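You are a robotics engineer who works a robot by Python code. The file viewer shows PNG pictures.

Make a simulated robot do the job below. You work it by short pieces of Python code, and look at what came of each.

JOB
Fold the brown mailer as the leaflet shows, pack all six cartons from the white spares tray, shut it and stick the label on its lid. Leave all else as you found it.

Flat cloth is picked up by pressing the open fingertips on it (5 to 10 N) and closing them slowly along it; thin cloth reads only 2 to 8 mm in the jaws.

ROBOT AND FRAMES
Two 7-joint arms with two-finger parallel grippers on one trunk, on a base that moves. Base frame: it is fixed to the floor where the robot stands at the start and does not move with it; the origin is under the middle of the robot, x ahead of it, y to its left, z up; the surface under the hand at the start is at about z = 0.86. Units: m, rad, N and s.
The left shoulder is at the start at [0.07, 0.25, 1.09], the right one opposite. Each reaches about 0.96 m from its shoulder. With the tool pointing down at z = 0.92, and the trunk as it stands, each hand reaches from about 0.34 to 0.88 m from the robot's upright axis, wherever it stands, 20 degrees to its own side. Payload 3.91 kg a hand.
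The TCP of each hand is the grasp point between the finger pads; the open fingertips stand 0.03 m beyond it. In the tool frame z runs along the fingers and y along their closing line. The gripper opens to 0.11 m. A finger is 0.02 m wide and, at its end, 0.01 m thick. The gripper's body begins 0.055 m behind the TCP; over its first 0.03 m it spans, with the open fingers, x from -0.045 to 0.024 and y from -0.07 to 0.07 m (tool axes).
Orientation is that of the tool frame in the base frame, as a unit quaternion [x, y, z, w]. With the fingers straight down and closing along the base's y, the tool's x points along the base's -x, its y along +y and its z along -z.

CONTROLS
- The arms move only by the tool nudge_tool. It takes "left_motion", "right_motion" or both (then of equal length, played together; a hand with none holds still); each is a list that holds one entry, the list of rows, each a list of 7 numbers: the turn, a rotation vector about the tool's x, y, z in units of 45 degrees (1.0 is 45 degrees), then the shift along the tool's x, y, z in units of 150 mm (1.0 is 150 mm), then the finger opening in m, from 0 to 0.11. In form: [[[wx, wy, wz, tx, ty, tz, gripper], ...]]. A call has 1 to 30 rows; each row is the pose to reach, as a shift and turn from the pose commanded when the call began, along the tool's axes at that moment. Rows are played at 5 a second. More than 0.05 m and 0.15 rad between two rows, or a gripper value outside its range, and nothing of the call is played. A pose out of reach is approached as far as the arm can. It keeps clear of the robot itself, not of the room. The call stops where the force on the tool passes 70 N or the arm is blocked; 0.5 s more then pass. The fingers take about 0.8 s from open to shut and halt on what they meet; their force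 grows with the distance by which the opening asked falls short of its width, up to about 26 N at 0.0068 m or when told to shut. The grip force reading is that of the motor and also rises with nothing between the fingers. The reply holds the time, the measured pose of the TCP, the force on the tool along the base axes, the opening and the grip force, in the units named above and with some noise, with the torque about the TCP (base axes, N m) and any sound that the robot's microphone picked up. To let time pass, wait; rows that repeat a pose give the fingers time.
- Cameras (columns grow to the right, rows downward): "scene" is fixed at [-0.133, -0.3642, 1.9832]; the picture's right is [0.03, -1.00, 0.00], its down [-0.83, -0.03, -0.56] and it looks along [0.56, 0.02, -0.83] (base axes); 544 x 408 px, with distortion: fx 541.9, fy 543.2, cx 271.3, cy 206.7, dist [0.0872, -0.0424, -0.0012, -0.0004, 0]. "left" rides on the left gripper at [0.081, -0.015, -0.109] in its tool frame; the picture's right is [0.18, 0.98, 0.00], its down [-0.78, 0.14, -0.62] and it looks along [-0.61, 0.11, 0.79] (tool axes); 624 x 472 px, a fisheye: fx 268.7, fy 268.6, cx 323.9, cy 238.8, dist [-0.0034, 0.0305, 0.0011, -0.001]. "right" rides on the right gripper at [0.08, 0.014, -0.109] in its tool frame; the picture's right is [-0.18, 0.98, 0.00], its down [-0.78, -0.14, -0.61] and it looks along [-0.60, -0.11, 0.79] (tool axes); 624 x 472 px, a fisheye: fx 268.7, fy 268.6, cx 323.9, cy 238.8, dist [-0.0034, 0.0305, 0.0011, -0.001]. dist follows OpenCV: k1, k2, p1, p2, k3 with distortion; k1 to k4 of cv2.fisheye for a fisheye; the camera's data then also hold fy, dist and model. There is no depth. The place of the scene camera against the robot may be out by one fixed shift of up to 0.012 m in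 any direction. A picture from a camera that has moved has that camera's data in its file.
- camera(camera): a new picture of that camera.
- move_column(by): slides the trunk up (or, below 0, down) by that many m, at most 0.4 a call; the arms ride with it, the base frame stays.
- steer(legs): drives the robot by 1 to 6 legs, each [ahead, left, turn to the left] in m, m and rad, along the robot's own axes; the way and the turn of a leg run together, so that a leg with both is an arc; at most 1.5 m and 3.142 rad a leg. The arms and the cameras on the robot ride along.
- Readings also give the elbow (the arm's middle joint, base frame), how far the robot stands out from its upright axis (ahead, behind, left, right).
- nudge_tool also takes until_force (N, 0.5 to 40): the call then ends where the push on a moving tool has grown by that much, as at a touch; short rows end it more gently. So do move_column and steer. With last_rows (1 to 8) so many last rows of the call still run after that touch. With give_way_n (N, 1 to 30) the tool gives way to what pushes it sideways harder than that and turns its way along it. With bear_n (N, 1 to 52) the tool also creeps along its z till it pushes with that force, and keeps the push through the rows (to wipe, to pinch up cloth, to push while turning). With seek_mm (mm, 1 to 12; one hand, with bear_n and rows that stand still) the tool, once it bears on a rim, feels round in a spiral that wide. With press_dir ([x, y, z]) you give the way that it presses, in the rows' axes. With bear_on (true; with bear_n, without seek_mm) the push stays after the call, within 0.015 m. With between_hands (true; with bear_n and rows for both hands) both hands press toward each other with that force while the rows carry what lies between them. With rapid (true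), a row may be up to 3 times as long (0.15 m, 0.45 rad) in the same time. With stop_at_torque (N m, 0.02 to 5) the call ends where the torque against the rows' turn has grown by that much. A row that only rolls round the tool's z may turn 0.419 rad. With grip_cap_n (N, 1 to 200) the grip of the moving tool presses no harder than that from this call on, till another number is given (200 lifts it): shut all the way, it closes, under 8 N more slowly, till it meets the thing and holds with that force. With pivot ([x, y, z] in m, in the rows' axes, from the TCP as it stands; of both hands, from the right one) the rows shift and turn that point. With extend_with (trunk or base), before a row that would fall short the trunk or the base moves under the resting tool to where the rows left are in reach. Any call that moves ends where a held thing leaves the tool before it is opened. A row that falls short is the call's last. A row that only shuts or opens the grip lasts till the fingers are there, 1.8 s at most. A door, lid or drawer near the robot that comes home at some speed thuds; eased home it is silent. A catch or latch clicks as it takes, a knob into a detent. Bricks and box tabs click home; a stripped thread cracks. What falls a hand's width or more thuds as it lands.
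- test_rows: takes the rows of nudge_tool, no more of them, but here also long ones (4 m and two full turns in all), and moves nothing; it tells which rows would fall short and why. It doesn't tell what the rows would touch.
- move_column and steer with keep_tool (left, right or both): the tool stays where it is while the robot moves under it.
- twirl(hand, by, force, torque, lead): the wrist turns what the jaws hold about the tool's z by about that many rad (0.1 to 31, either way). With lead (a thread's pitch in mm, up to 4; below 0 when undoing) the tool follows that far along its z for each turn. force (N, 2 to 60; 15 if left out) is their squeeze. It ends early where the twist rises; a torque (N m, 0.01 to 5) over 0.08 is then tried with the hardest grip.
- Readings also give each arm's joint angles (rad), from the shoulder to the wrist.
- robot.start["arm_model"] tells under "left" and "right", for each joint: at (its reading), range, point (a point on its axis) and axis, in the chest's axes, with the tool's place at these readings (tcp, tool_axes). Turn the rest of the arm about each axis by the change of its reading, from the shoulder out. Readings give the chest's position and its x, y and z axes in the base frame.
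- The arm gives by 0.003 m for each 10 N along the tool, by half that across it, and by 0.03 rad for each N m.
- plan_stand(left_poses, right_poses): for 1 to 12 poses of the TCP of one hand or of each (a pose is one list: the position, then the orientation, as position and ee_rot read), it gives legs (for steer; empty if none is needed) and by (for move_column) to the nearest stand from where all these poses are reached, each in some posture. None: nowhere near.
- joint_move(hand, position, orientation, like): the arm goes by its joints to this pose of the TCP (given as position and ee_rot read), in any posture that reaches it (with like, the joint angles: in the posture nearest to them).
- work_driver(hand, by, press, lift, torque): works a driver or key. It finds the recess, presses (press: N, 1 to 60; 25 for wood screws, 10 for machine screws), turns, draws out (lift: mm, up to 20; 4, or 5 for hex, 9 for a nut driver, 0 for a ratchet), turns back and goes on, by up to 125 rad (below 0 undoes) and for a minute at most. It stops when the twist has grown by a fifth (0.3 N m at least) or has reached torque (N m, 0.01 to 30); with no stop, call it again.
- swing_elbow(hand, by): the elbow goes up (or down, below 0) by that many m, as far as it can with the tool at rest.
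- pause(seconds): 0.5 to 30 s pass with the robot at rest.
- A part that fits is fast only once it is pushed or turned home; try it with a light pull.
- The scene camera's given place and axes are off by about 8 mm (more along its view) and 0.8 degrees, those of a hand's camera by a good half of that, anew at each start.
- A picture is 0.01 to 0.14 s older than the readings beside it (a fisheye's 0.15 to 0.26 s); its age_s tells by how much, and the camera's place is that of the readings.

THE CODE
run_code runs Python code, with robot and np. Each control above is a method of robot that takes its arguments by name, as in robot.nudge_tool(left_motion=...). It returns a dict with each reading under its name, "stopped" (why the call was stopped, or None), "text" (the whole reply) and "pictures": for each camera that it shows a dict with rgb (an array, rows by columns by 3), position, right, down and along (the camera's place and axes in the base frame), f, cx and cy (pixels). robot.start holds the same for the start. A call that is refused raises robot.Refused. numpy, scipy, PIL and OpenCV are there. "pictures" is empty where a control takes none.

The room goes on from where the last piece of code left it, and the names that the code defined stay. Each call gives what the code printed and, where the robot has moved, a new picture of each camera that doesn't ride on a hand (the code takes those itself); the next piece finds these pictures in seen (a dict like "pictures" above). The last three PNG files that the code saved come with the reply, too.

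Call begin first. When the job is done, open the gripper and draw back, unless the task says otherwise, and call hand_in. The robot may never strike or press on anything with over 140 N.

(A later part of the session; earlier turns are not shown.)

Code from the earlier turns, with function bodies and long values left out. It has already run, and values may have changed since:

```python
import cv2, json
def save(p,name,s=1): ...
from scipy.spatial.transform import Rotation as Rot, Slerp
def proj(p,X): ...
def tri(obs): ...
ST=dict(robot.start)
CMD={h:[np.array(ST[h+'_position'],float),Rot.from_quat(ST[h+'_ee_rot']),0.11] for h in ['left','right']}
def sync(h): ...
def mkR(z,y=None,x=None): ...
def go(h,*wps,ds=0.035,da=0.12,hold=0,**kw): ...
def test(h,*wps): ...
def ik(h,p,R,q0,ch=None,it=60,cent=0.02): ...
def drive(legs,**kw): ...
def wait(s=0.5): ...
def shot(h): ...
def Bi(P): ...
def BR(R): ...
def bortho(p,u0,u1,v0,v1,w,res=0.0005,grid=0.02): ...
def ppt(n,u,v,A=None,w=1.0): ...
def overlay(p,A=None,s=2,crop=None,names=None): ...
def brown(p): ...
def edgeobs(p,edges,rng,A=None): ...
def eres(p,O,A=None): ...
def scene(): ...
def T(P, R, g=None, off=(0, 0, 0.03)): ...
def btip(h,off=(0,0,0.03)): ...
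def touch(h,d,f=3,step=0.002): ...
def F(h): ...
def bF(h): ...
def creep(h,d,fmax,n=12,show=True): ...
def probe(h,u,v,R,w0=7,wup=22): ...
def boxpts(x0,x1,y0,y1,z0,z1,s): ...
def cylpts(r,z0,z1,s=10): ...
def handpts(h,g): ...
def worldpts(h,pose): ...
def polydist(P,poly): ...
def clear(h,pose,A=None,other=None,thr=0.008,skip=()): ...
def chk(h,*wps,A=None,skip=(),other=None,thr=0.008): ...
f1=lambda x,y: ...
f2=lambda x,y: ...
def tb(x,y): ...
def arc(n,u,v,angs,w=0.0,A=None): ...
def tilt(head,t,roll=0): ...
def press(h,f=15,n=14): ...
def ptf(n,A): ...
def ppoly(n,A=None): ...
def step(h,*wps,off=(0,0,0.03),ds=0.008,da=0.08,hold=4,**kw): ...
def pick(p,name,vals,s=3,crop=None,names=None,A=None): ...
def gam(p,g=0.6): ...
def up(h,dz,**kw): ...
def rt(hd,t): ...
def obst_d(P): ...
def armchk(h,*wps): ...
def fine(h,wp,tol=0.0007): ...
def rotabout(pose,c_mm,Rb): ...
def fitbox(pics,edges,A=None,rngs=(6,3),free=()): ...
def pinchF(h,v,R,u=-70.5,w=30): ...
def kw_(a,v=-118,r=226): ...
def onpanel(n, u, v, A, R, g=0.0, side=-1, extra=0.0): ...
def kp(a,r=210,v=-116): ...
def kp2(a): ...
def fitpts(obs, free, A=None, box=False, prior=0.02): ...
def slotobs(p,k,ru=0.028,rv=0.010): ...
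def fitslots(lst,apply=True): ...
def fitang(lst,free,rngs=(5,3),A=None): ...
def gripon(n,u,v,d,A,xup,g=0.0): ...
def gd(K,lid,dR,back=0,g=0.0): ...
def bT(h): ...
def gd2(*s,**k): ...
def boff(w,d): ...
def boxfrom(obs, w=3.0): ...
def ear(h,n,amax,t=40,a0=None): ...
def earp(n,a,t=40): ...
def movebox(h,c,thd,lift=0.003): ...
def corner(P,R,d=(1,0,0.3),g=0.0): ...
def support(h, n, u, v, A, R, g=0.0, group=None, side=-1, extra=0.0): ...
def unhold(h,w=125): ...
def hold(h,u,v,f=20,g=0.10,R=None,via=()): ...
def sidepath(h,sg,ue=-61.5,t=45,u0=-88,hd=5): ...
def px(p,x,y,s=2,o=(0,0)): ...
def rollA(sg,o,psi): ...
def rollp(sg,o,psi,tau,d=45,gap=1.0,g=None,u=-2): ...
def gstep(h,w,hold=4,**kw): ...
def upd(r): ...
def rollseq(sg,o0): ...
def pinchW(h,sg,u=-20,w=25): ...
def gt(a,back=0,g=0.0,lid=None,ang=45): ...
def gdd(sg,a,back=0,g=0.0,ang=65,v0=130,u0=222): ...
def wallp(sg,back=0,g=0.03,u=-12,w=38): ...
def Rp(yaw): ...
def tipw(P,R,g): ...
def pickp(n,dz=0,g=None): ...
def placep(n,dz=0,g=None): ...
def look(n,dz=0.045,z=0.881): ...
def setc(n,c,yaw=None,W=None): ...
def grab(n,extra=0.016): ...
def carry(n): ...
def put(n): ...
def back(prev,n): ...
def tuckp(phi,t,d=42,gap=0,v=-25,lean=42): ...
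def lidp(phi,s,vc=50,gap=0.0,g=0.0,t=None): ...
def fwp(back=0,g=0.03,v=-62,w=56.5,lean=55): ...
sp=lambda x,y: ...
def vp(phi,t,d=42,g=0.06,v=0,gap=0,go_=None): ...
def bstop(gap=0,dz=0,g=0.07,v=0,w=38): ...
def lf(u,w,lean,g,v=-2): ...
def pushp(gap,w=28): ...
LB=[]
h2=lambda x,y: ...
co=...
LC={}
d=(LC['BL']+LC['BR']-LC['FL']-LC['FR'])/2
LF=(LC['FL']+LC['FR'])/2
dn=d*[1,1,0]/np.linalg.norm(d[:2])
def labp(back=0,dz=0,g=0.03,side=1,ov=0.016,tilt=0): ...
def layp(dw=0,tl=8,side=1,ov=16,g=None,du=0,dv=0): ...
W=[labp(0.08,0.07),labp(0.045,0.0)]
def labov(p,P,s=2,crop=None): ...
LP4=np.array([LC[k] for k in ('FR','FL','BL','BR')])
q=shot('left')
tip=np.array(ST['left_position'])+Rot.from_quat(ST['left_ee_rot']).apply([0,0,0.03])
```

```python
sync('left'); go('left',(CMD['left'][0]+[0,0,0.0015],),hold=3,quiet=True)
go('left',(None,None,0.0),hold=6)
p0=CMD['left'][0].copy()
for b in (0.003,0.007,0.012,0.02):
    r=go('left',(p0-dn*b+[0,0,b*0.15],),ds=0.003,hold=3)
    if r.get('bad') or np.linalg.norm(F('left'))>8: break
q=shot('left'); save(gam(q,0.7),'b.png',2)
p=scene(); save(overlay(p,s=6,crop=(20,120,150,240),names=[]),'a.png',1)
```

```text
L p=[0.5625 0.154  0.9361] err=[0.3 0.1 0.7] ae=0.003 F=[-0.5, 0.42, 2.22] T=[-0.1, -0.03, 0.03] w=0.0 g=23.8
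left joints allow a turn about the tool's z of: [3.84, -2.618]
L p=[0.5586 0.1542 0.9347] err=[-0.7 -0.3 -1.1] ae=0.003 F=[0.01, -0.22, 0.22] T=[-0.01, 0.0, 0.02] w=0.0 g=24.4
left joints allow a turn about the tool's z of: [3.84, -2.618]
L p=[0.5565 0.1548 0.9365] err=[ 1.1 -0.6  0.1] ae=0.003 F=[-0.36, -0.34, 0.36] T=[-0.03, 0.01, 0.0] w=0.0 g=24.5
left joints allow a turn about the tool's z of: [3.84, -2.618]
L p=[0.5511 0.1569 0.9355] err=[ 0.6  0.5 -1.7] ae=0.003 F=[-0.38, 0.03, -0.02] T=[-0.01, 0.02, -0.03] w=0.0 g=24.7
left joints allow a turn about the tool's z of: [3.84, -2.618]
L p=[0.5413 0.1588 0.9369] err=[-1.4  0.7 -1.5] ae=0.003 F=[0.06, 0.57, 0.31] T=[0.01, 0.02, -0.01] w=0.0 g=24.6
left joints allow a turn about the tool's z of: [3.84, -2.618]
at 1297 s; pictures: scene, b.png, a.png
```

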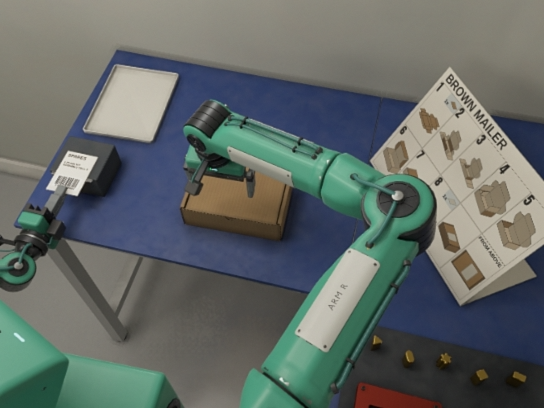

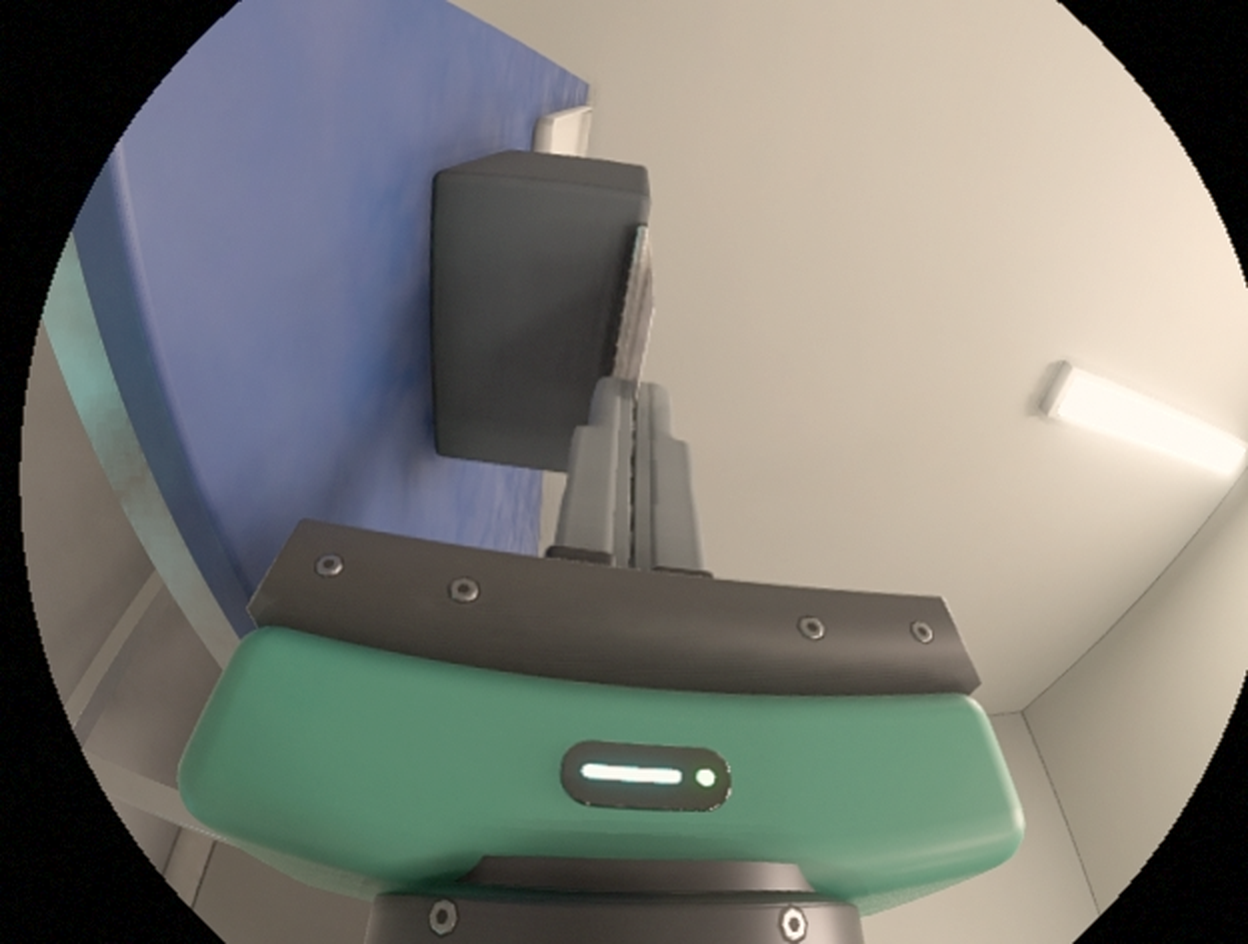

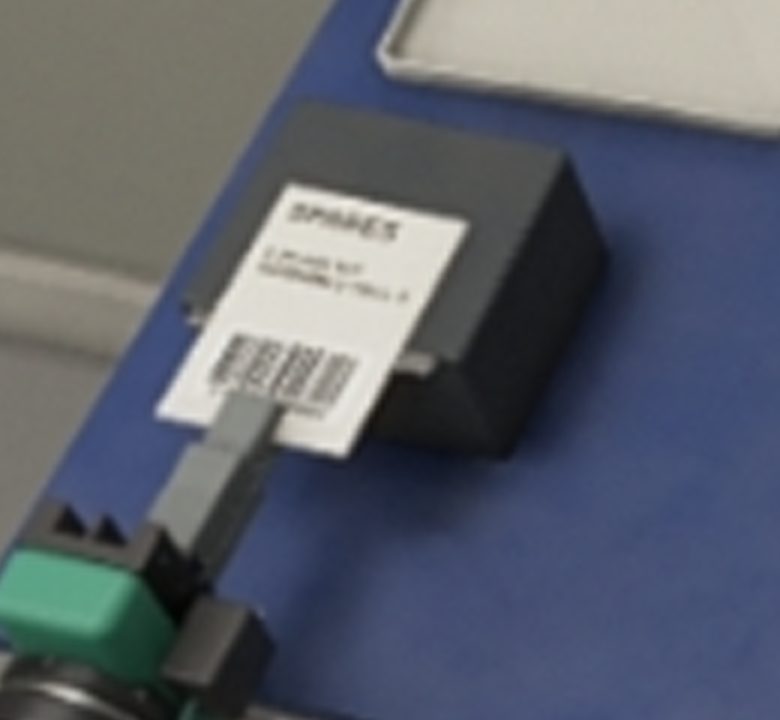

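```python
go('left',(p0-dn*0.04+[0,0,0.012],),(p0-dn*0.06+[0,0,0.04],),(p0-dn*0.06+[0,0,0.075],),ds=0.007,hold=3); wait(0.5)
q=shot('left'); save(gam(q,0.8),'b.png',2)
p=scene(); save(overlay(p,s=6,crop=(0,120,130,240),names=[]),'a.png',1)
```

```text
L p=[0.503  0.1664 1.0094] err=[-0.6 -0.2 -1. ] ae=0.003 F=[0.02, -0.07, 0.28] T=[0.0, -0.02, 0.01] w=0.0 g=25.2
left joints allow a turn about the tool's z of: [3.665, -5.236]
at 1301 s; pictures: scene, b.png, a.png
```

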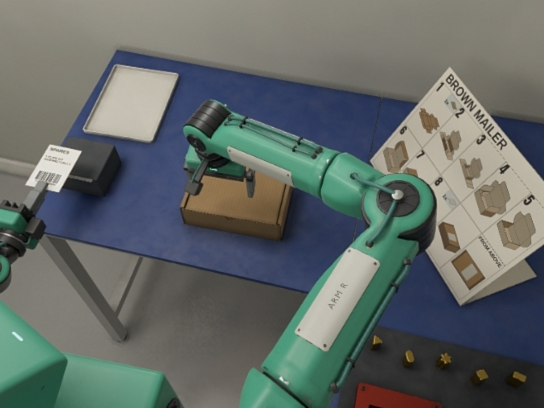

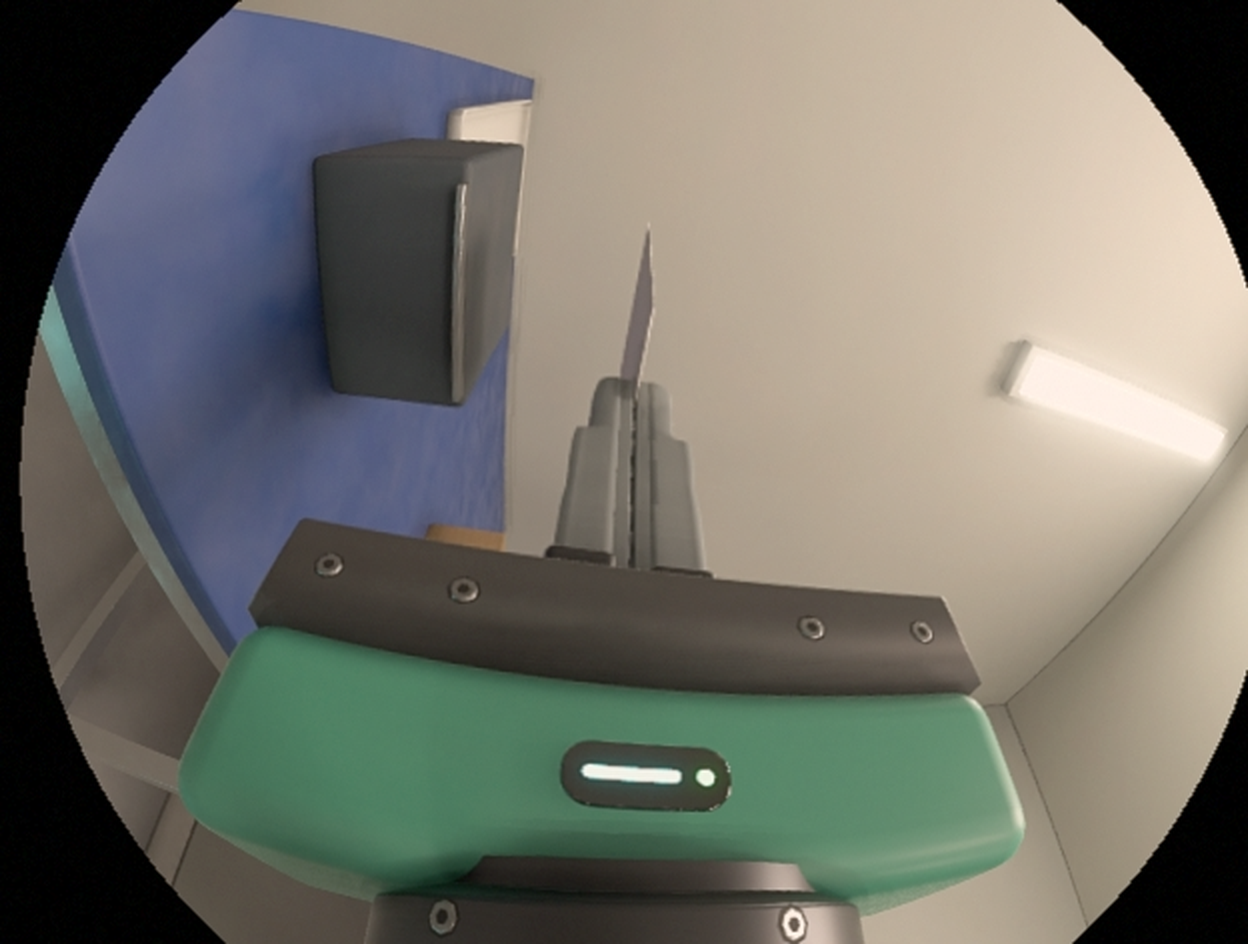

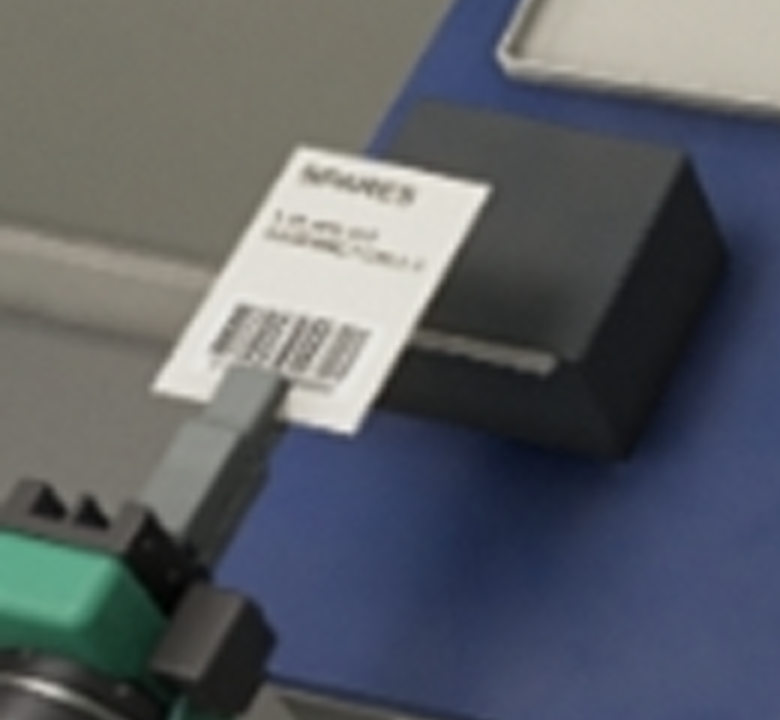

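```python
RV=mkR([0,np.sin(np.radians(12)),-np.cos(np.radians(12))],x=[0,-1,0])
sync('right'); wr=T((45,-45,185),RV,0.0); chk('right',wr,thr=0.02); armchk('right',wr); test('right',wr); go('right',wr)
sync('left'); W=[layp(70,tl=5,dv=150),layp(40,tl=10)]
c=chk('left',*W,thr=0.02); test('left',*W); armchk('left',*W)
go('left',W[0],ds=0.025,da=0.05); print(ST['left_elbow'])
go('left',W[1],ds=0.02,da=0.05); fine('left',W[1]); wait(0.5); print(ST['left_elbow'],ST['left_joint angles'])
def labnow():
    R=Rot.from_quat(ST['left_ee_rot']); return R.apply(LT4)+np.array(ST['left_position'])
LT4=np.array([[-0.038,0,0.014],[0.038,0,0.014],[0.038,0,0.1285],[-0.038,0,0.1285]])
qr=shot('right'); ql=shot('left'); p=scene()
im=labov(qr,labnow()); im2=overlay(qr,s=2,names=['lid','sL','sR','F']); m=(im2==[0,255,255]).all(2); im[m]=[255,0,255]
save(im,'b.png',1); save(labov(ql,labnow()),'c.png',1); save(labov(p,labnow(),5,(150,130,320,270)),'a.png',1)
```

```text
chk right {}
arm right {} [ 1.54  0.47 -1.49  1.21  1.68 -1.48 -0.84]
every row is in reach
R p=[ 0.6117 -0.3061  1.0723] err=[-0.8 -1.9 -0. ] ae=0.003 F=[0.4, 0.6, 0.5] T=[0.06, -0.03, 0.01] w=0.0 g=20.0
right joints allow a turn about the tool's z of: [4.189, -2.094]
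chk left {}
every row is in reach
arm left {} [ 0.57 -0.02 -1.12  1.66 -0.76 -1.32 -0.39]
L p=[ 0.5292 -0.1045  1.0111] err=[ 1.   0.2 -2.1] ae=0.005 F=[0.0, 0.1, 0.1] T=[0.02, -0.02, 0.0] w=0.0 g=25.1
left joints allow a turn about the tool's z of: [4.014, -4.014]
[0.3628, 0.301, 1.0523]
L p=[ 0.5047 -0.2521  0.9946] err=[0.5 0.7 0.2] ae=0.003 F=[0.5, -0.3, -0.2] T=[0.02, 0.03, 0.03] w=0.0 g=25.1
left joints allow a turn about the tool's z of: [4.014, -2.793]
[0.3625, 0.1485, 1.0268] [0.96, 0.089, -1.538, 1.679, -0.44, -1.574, -0.033]
at 1314 s; pictures: scene, b.png, c.png, a.png
```

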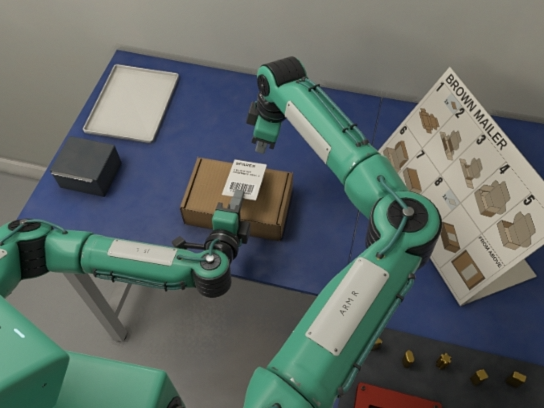

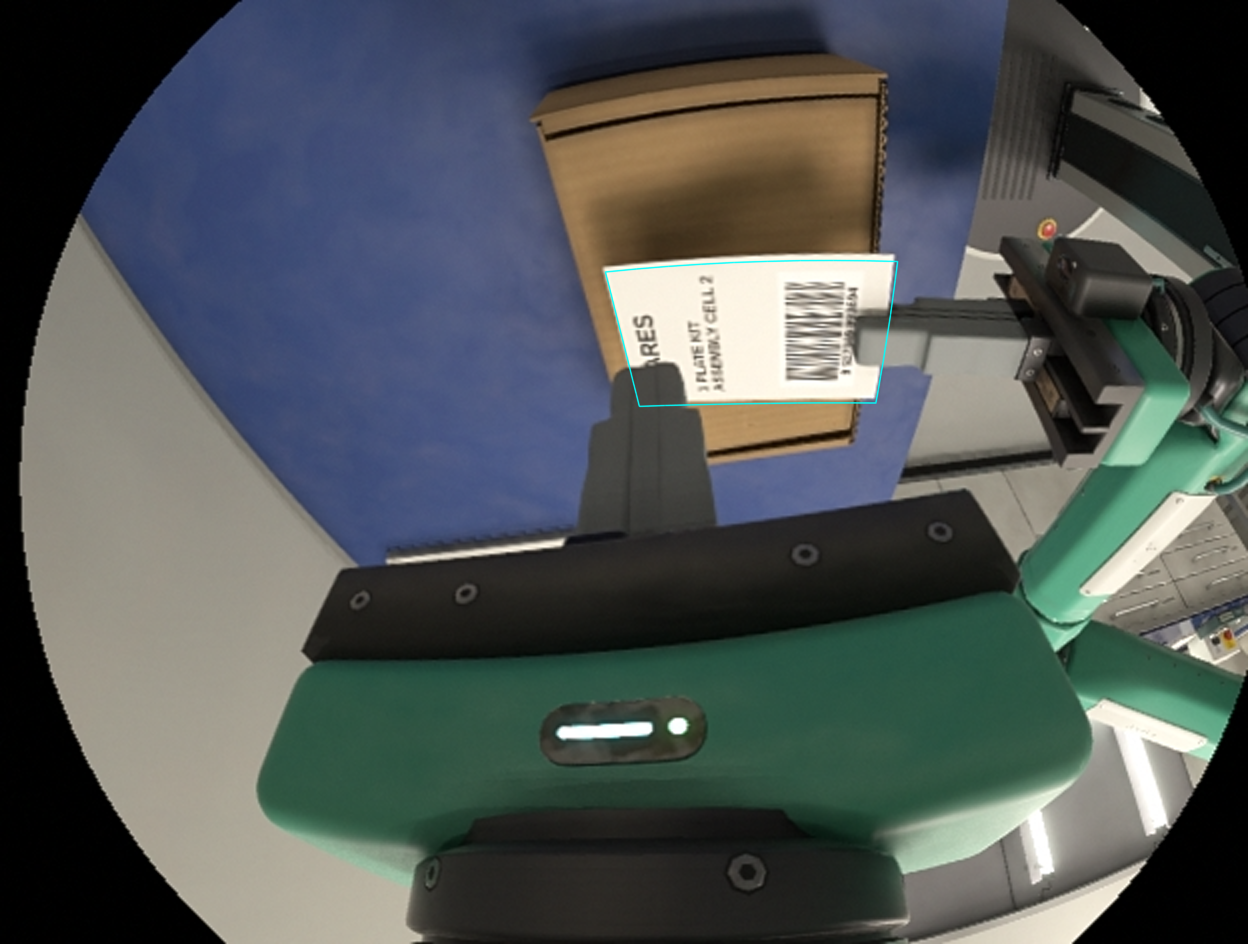

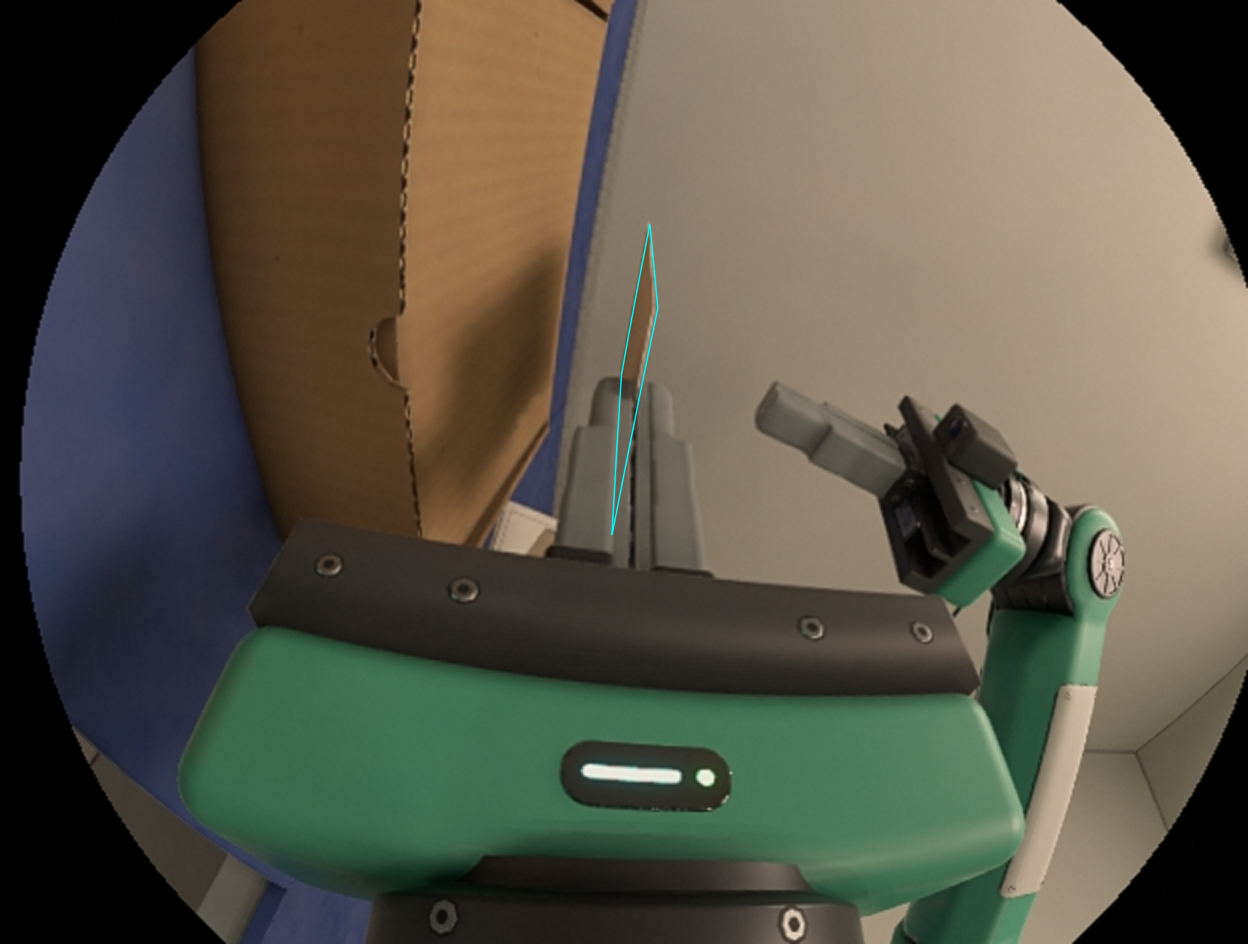

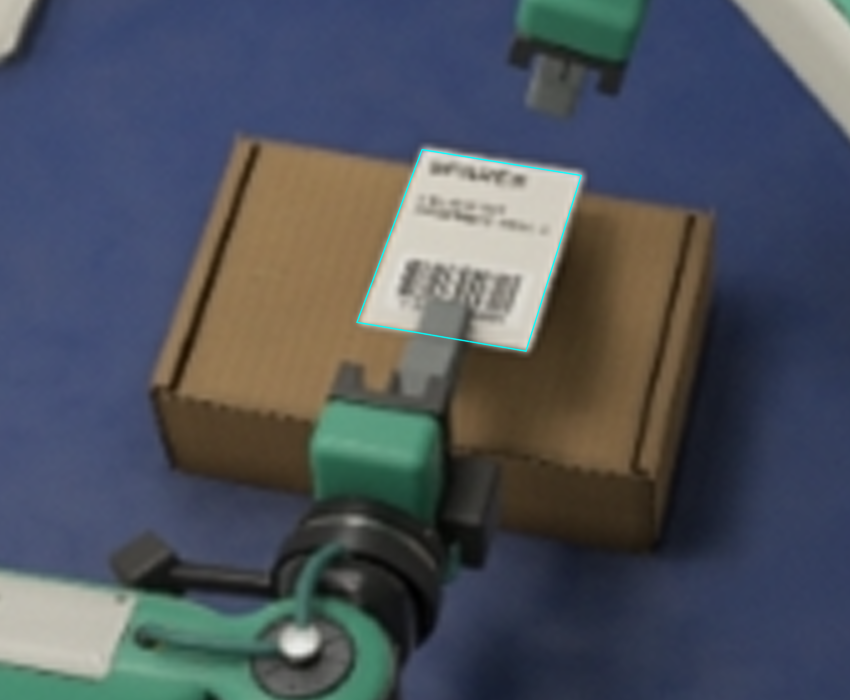

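```python
go('left',layp(6,tl=10),ds=0.008,quiet=True); fine('left',layp(6,tl=10)); wait(0.5)
print((Bi(labnow())*1000).round(1),ST['left_elbow'])
go('right',T((20,25,175),RV,0.0),quiet=True); wait(0.5)
qr=shot('right'); ql=shot('left')
save(bortho(qr,-0.11,0.11,-0.14,0.14,0.074,0.0003),'a.png',1); save(labov(qr,labnow()),'b.png',1); save(labov(ql,labnow()),'c.png',1)
```

```text
[[-57.3 -57.3  98.9]
 [-57.8  18.7  99.3]
 [ 54.9  19.6  79.4]
 [ 55.5 -56.4  79. ]] [0.353, 0.1462, 1.0165]
at 1320 s; pictures: scene, a.png, b.png, c.png
```

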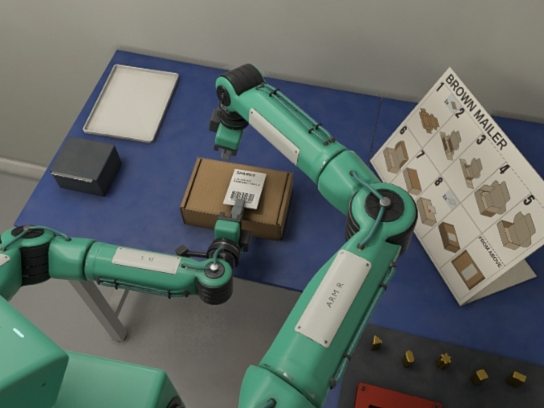

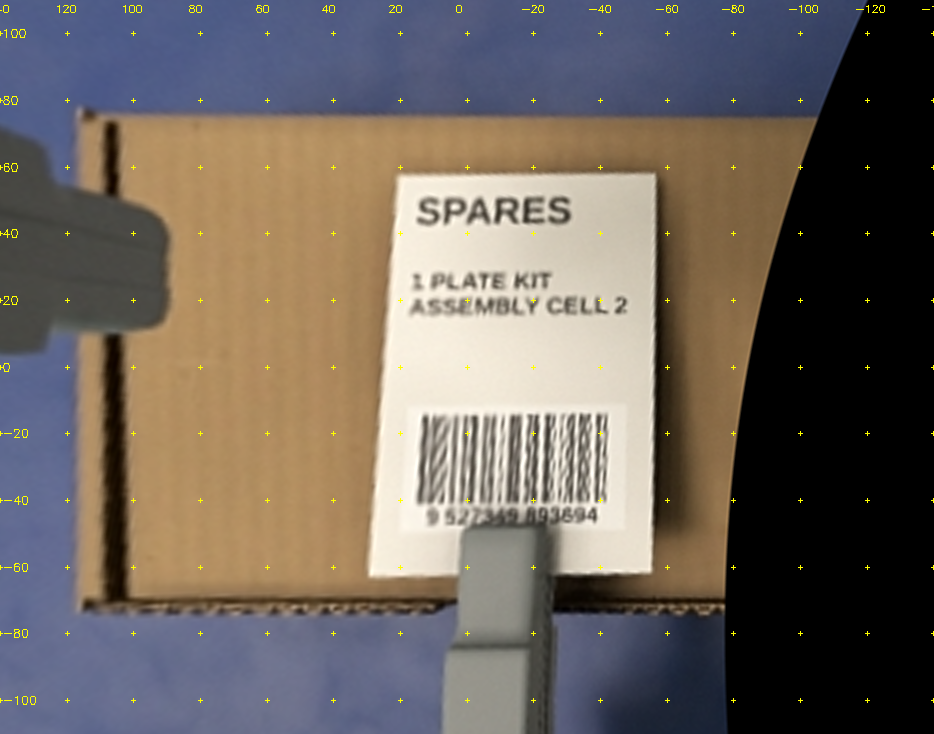

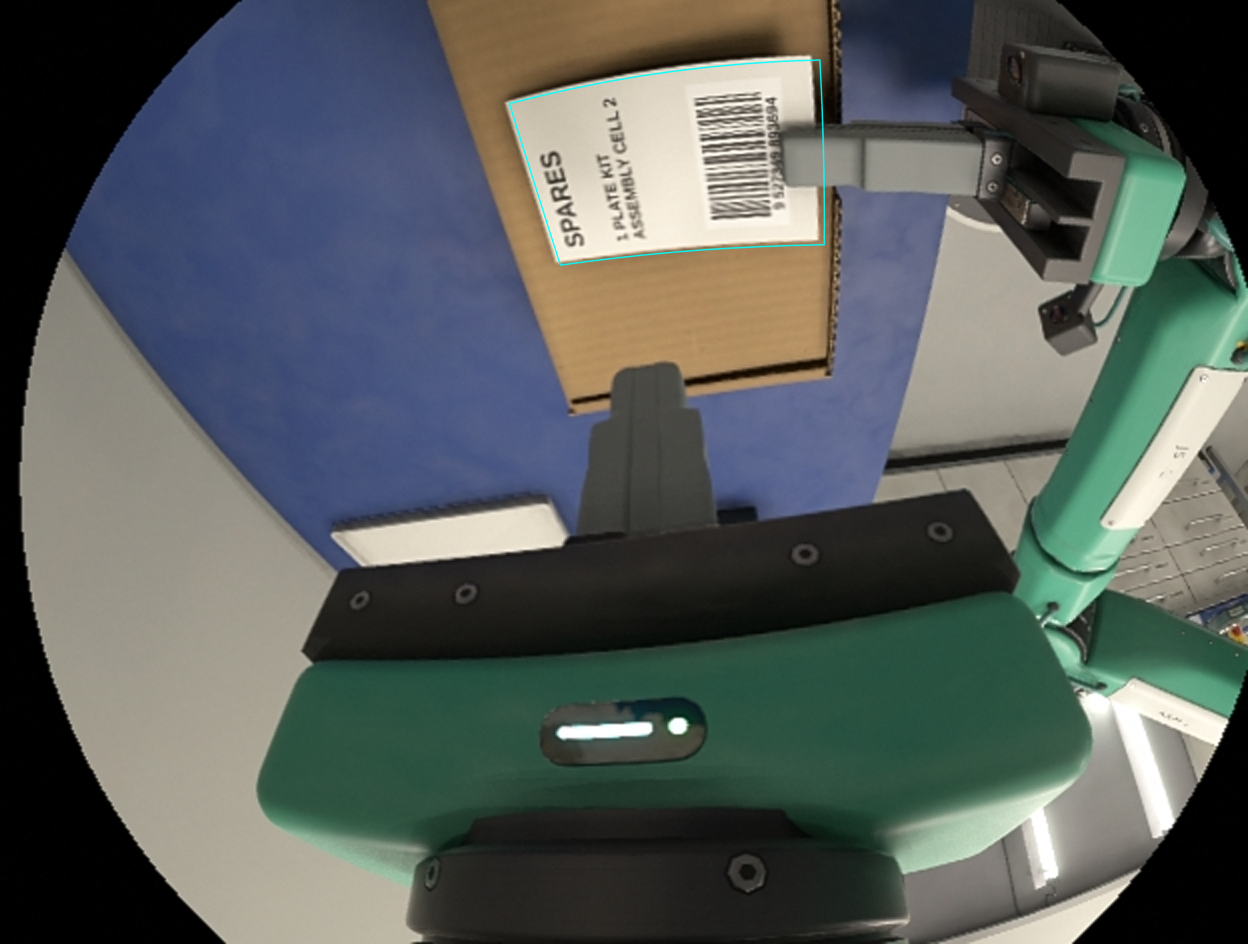

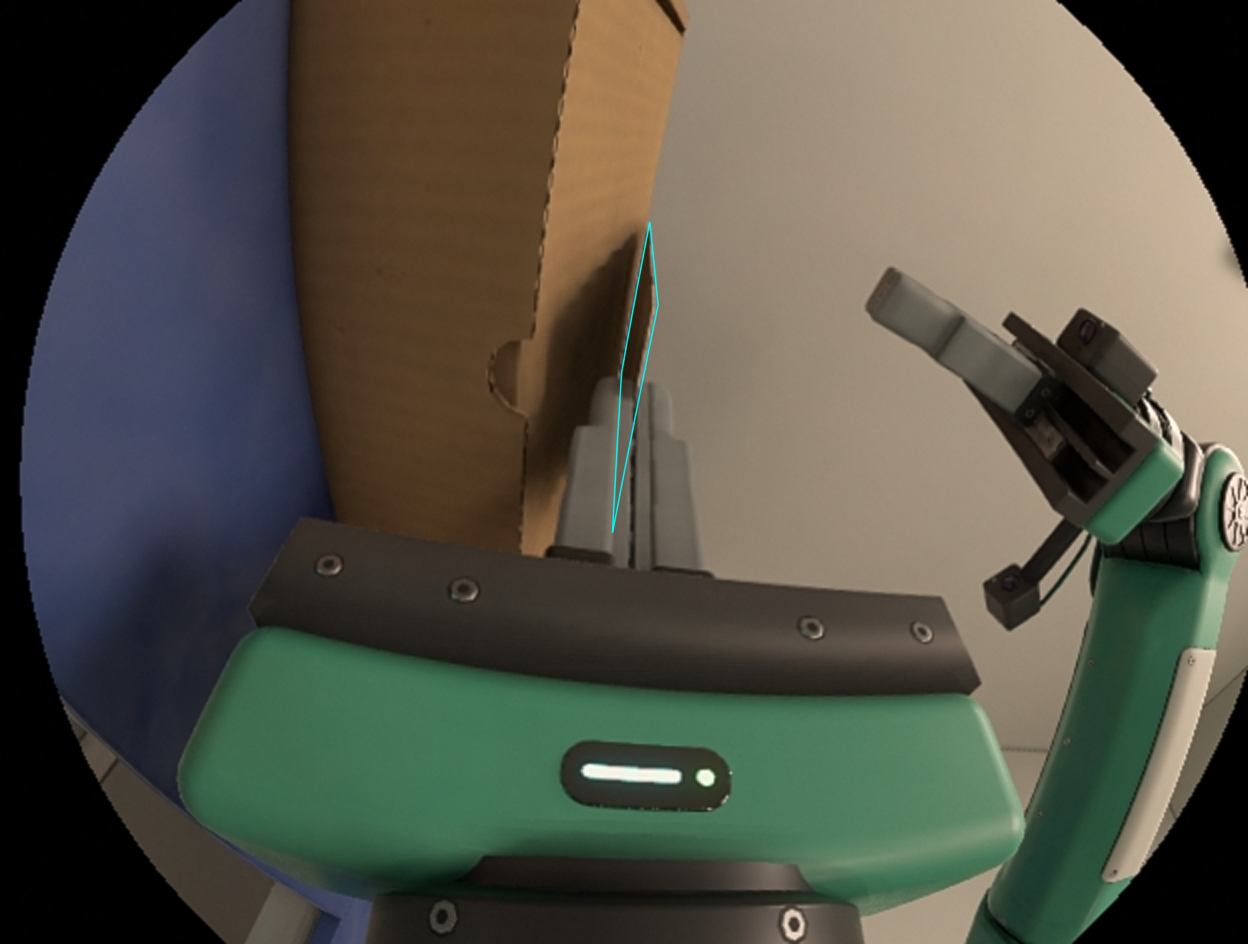

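```python
RV0=mkR([0,0,-1],x=[0,-1,0])
go('right',T((56,-19,110),RV0,0.0),quiet=True); fine('right',T((56,-19,95),RV0,0.0))
sync('left')
for dw in (3,1.5,0.3):
    step('left',layp(dw,tl=10),ds=0.002,hold=3); print((Bi(labnow())*1000).round(1)[2:].tolist())
ql=shot('left'); a=overlay(gam(ql,0.7),s=5,crop=(260,80,400,240),names=[])
go('right',T((56,-19,80),RV0,0.0),ds=0.005,hold=2,quiet=True); fine('right',T((56,-19,80),RV0,0.0))
r=go('right',(None,),hold=12,bear_n=3,bear_on=True); print(r['text'].split('\n')[-3:]); print(btip('right'),bF('right'),bF('left'))
ql=shot('left'); save(np.hstack([a,overlay(gam(ql,0.7),s=5,crop=(260,80,400,240),names=[])]),'c.png',1)
qr=shot('right'); save(qr,'b.png',2)
```

```text
l [-40.3 -18.1  94.9] [ 0.2 -0.3 -0.1] | other [ 55.6 -18.7  97.1] [ 0.2 -0.1  0.2] 
[[56.8, 19.6, 77.8], [56.6, -56.4, 78.0]]
l [-39.8 -19.1  93.4] [0.3 0.  0.1] | other [ 56.2 -19.8  98.1] [ 0.3 -0.2  0.3] 
[[57.3, 18.6, 76.3], [57.1, -57.4, 76.5]]
l [-41.3 -18.5  92.2] [0.2 0.1 0.5] | other [ 56.1 -19.8  98.1] [0.1 0.1 0.1] 
[[55.9, 19.3, 75.1], [55.7, -56.7, 75.3]]
R p=[ 0.6299 -0.2747  0.9656] err=[ 1.  -0.4 -2.4] ae=0.006 F=[-0.22, 0.79, 2.42] T=[0.03, 0.02, -0.02] w=0.0 g=20.5
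right joints allow a turn about the tool's z of: [3.84, -2.094]
['stands out: [0.79, 0.29, 0.322, 0.428]', 'chest position: [-0.0712, -0.046, 1.2552]', 'chest axes: [[0.9849, -0.1733, -0.0041], [0.1733, 0.9849, 0.0005], [0.004, -0.0012, 1.0]]']
[ 57.1 -19.2  77.6] [-0.4  0.7  2.4] [-0.1 -0.2  0.1]
at 1333 s; pictures: scene, c.png, b.png
```

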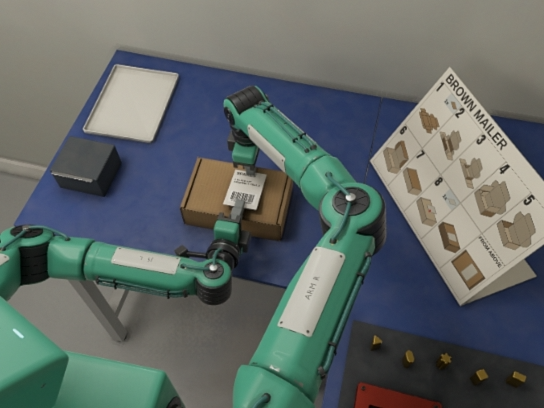

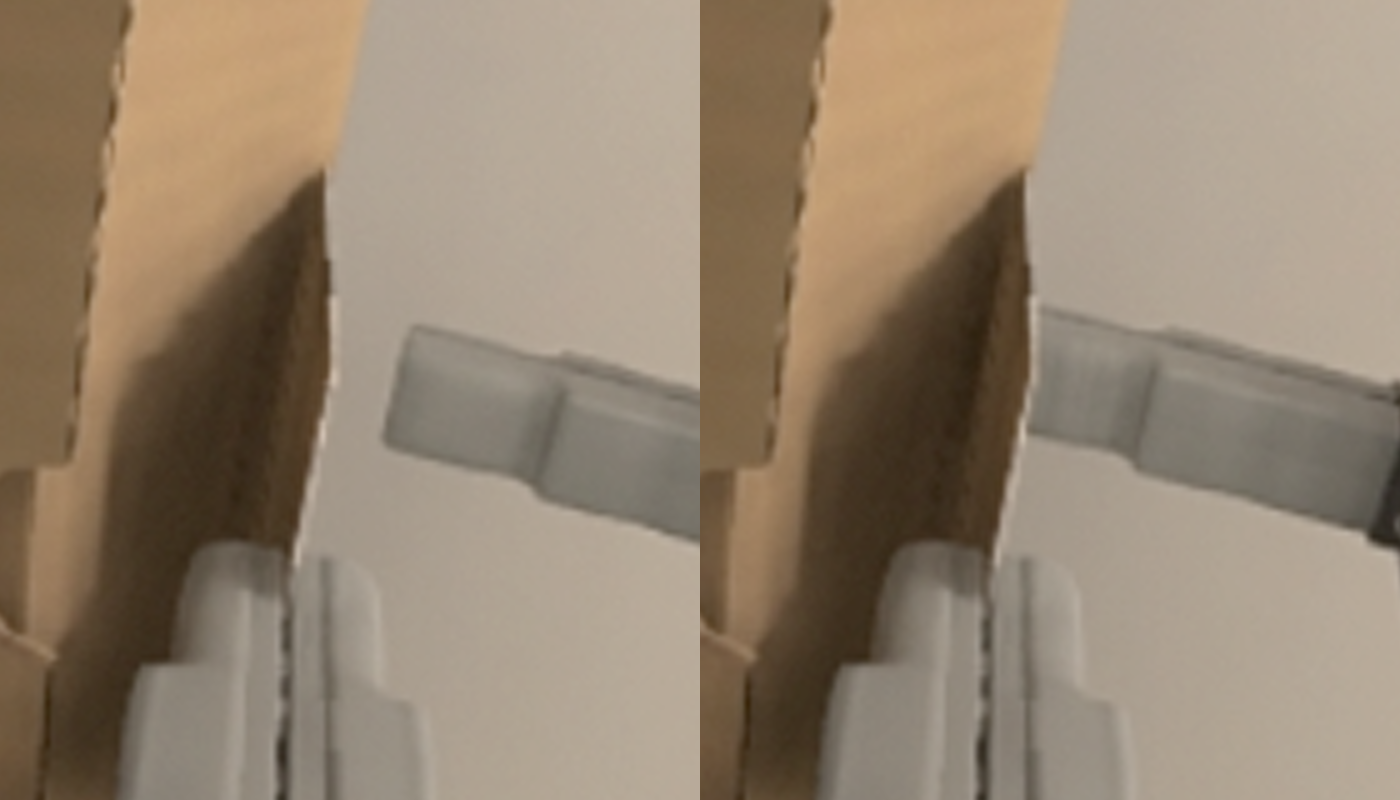

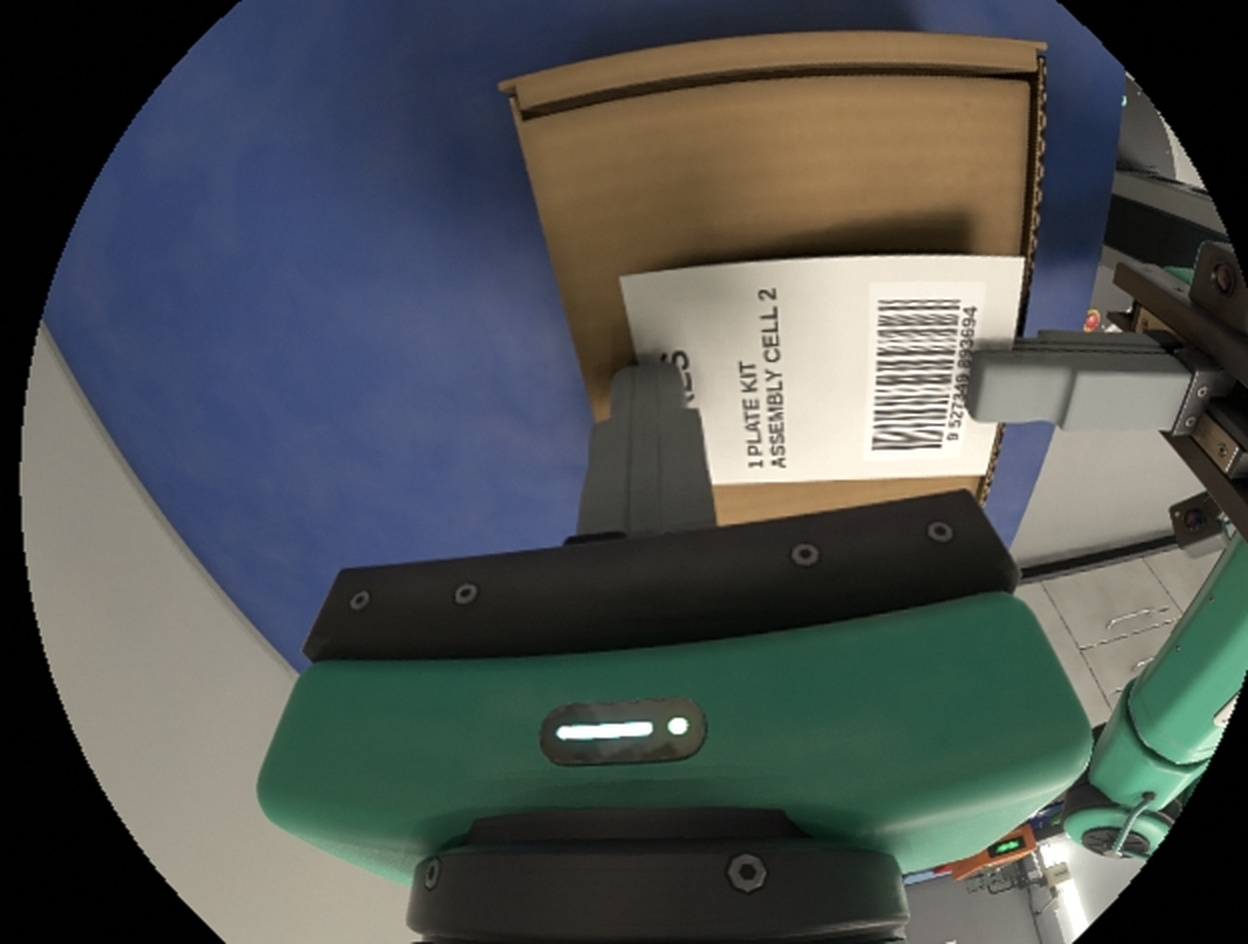

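```python
sync('left'); go('left',(None,None,0.007),hold=5,quiet=True); print(ST['left_width'],bF('left'),bF('right'))
base=tuple(CMD['left'])
for du in (-5,-10,-15,-22,-40):
    r=step('left',boff(base,(du,0,0)),ds=0.003 if du>-30 else 0.008,hold=2)
    if r.get('bad') or np.linalg.norm(F('left'))>4: break
wait(0.5)
ql=shot('left'); save(gam(ql,0.8),'c.png',2)
qr=shot('right'); save(qr,'b.png',2)
```

```text
0.0083 [ 0.   0.  -0.2] [-0.3  0.   2.8]
l [-46. -19.  93.] [-0.3 -0.  -0.6] | other [ 57.3 -19.4  77.1] [-0.1 -0.5  3.8] 
l [-49.7 -19.1  93.3] [ 0.3  0.4 -0.6] | other [ 56.5 -19.4  75.9] [ 0.3 -0.5  3. ] 
l [-56.7 -18.8  92.6] [-0.4  0.1  0.4] | other [ 55.7 -19.   75.6] [ 0.  -0.6  1. ] 
l [-62.6 -18.9  93.1] [ 0.   0.1 -0.1] | other [ 55.7 -19.   75.5] [-0.1 -0.5  2.9] 
l [-80.2 -17.3  92.8] [-0.4  0.2 -0.1] | other [ 55.7 -18.9  75.5] [-0.1 -0.7  2.8]
at 1341 s; pictures: scene, c.png, b.png
```

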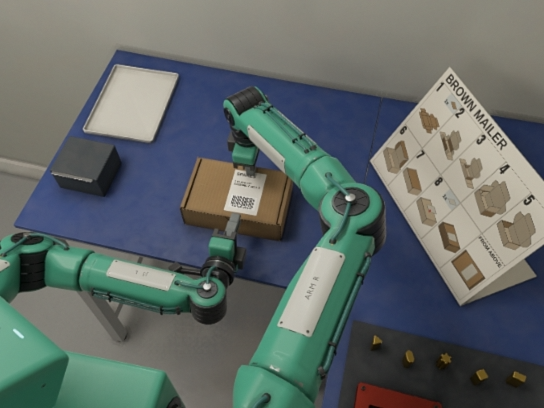

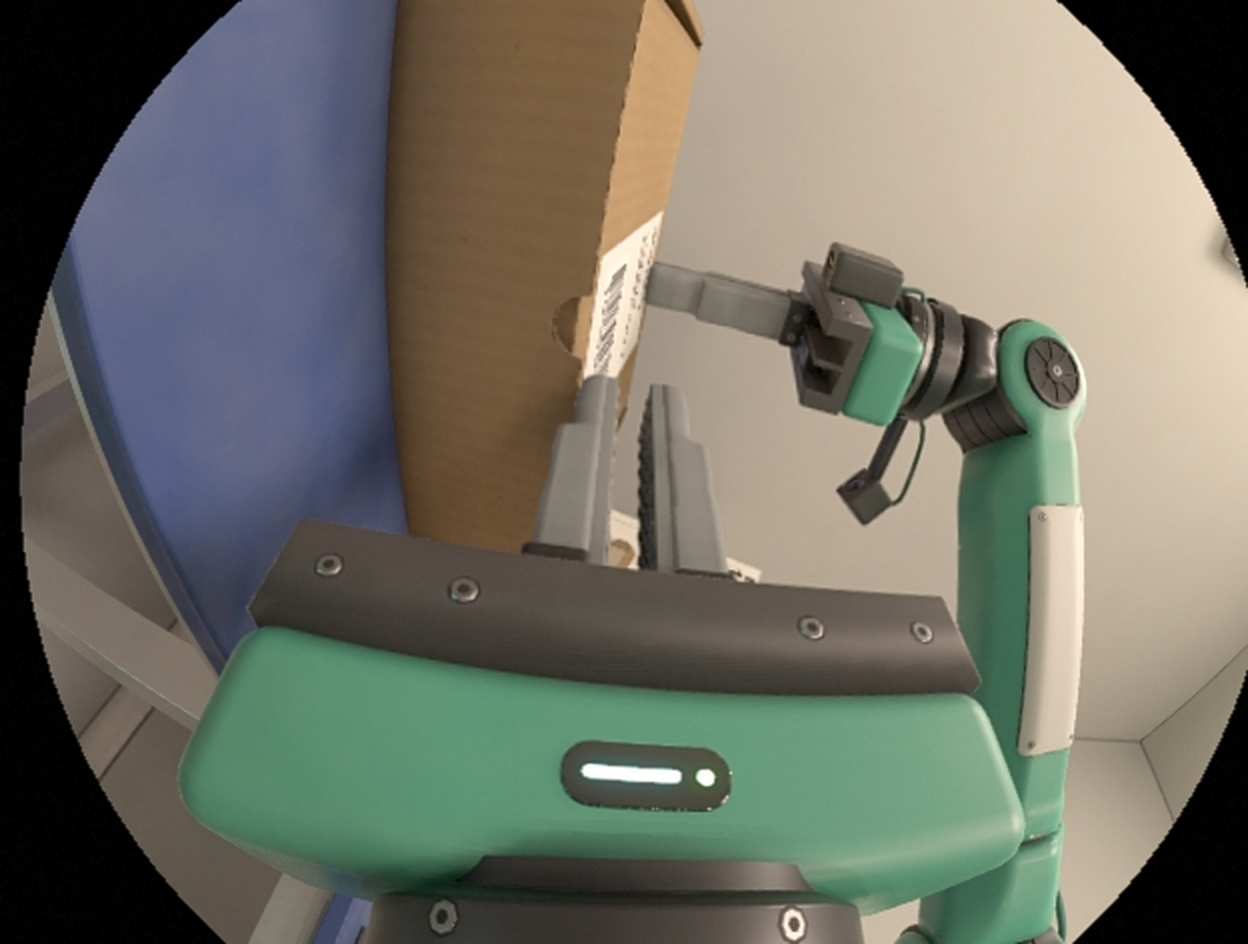

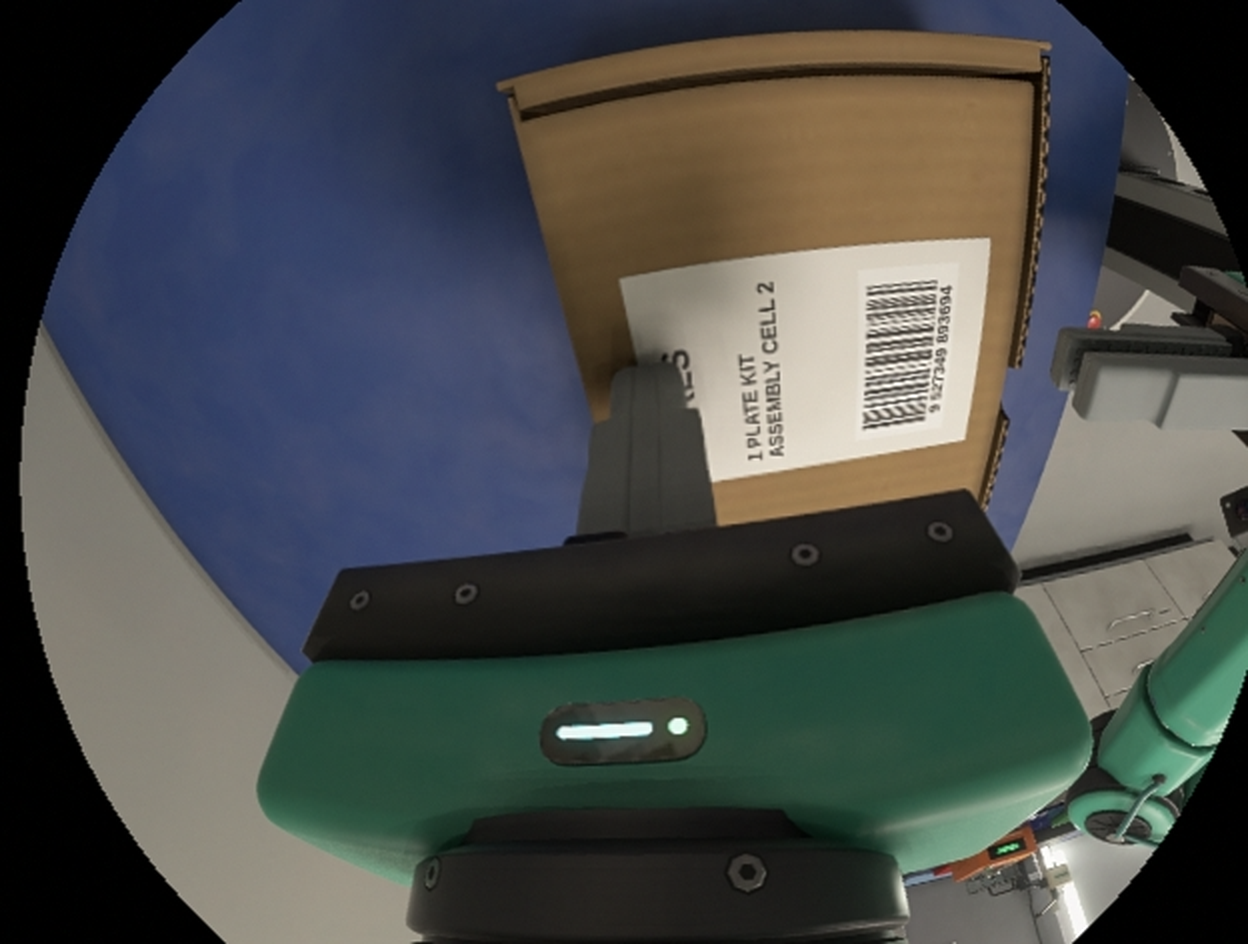

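```python
sync('left'); W=[boff(CMD['left'],(-25,70,15))]; chk('left',*W,thr=0.015); go('left',*W,ds=0.02,quiet=True)
def dab(u,v,f=10):
    sync('right'); a=btip('right')
    go('right',T((a[0],a[1],86),RV0,0.0),ds=0.005,quiet=True); go('right',T((u,v,86),RV0,0.0),ds=0.02,quiet=True); sync('right')
    go('right',T((u,v,77.5),RV0,0.0),ds=0.004,hold=1,quiet=True)
    rows=[[0,0,0,0,0,0,0.0]]*12
    r=robot.nudge_tool(right_motion=[rows],bear_n=f); upd(r); sync('right'); print((u,v),btip('right'),bF('right'),r['stopped'])
for u,v in ((0,-19),(43,-19),(43,-44),(0,-44),(-44,-44),(-44,-19),(-44,6),(0,6),(43,6)):
    dab(u,v)
a=btip('right'); go('right',T((a[0],a[1],90),RV0,0.0),ds=0.005,quiet=True)
go('right',T((0,40,200),RV,0.0)); wait(0.5)
qr=shot('right'); save(qr,'b.png',2)
ql=shot('left'); save(gam(ql,0.8),'c.png',2)
```

```text
chk left {'fm-F': (11.4, 0), 'fm-lid': (14.8, 0), 'fm-tuck': (14.8, 0)}
(0, -19) [  0.4 -18.9  74.7] [-1.8 -0.5  8.8] None
(43, -19) [ 42.4 -18.   76.4] [-1.8 -0.   9.2] None
(43, -44) [ 42.8 -43.2  75. ] [ 0.7 -1.3  9.1] None
(0, -44) [  0.4 -43.3  73.6] [-0.7 -1.4  9.2] None
(-44, -44) [-41.5 -43.9  72.9] [-1.1 -1.5  8.9] None
(-44, -19) [-44.  -18.8  73.1] [-1.6 -0.3  8.4] None
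(-44, 6) [-43.7   5.6  71.9] [-1.1 -1.6  8.7] None
(0, 6) [-0.   7.1 73.7] [-1.3 -0.3  8.9] None
(43, 6) [44.6  5.7 75.7] [ 0.5 -1.2  8.6] None
R p=[ 0.5814 -0.2152  1.0824] err=[-1.2 -2.4 -4.9] ae=0.008 F=[-0.5, 0.9, -0.5] T=[0.01, 0.0, 0.0] w=0.0 g=20.3
right joints allow a turn about the tool's z of: [3.665, -2.269]
at 1394 s; pictures: scene, b.png, c.png
```

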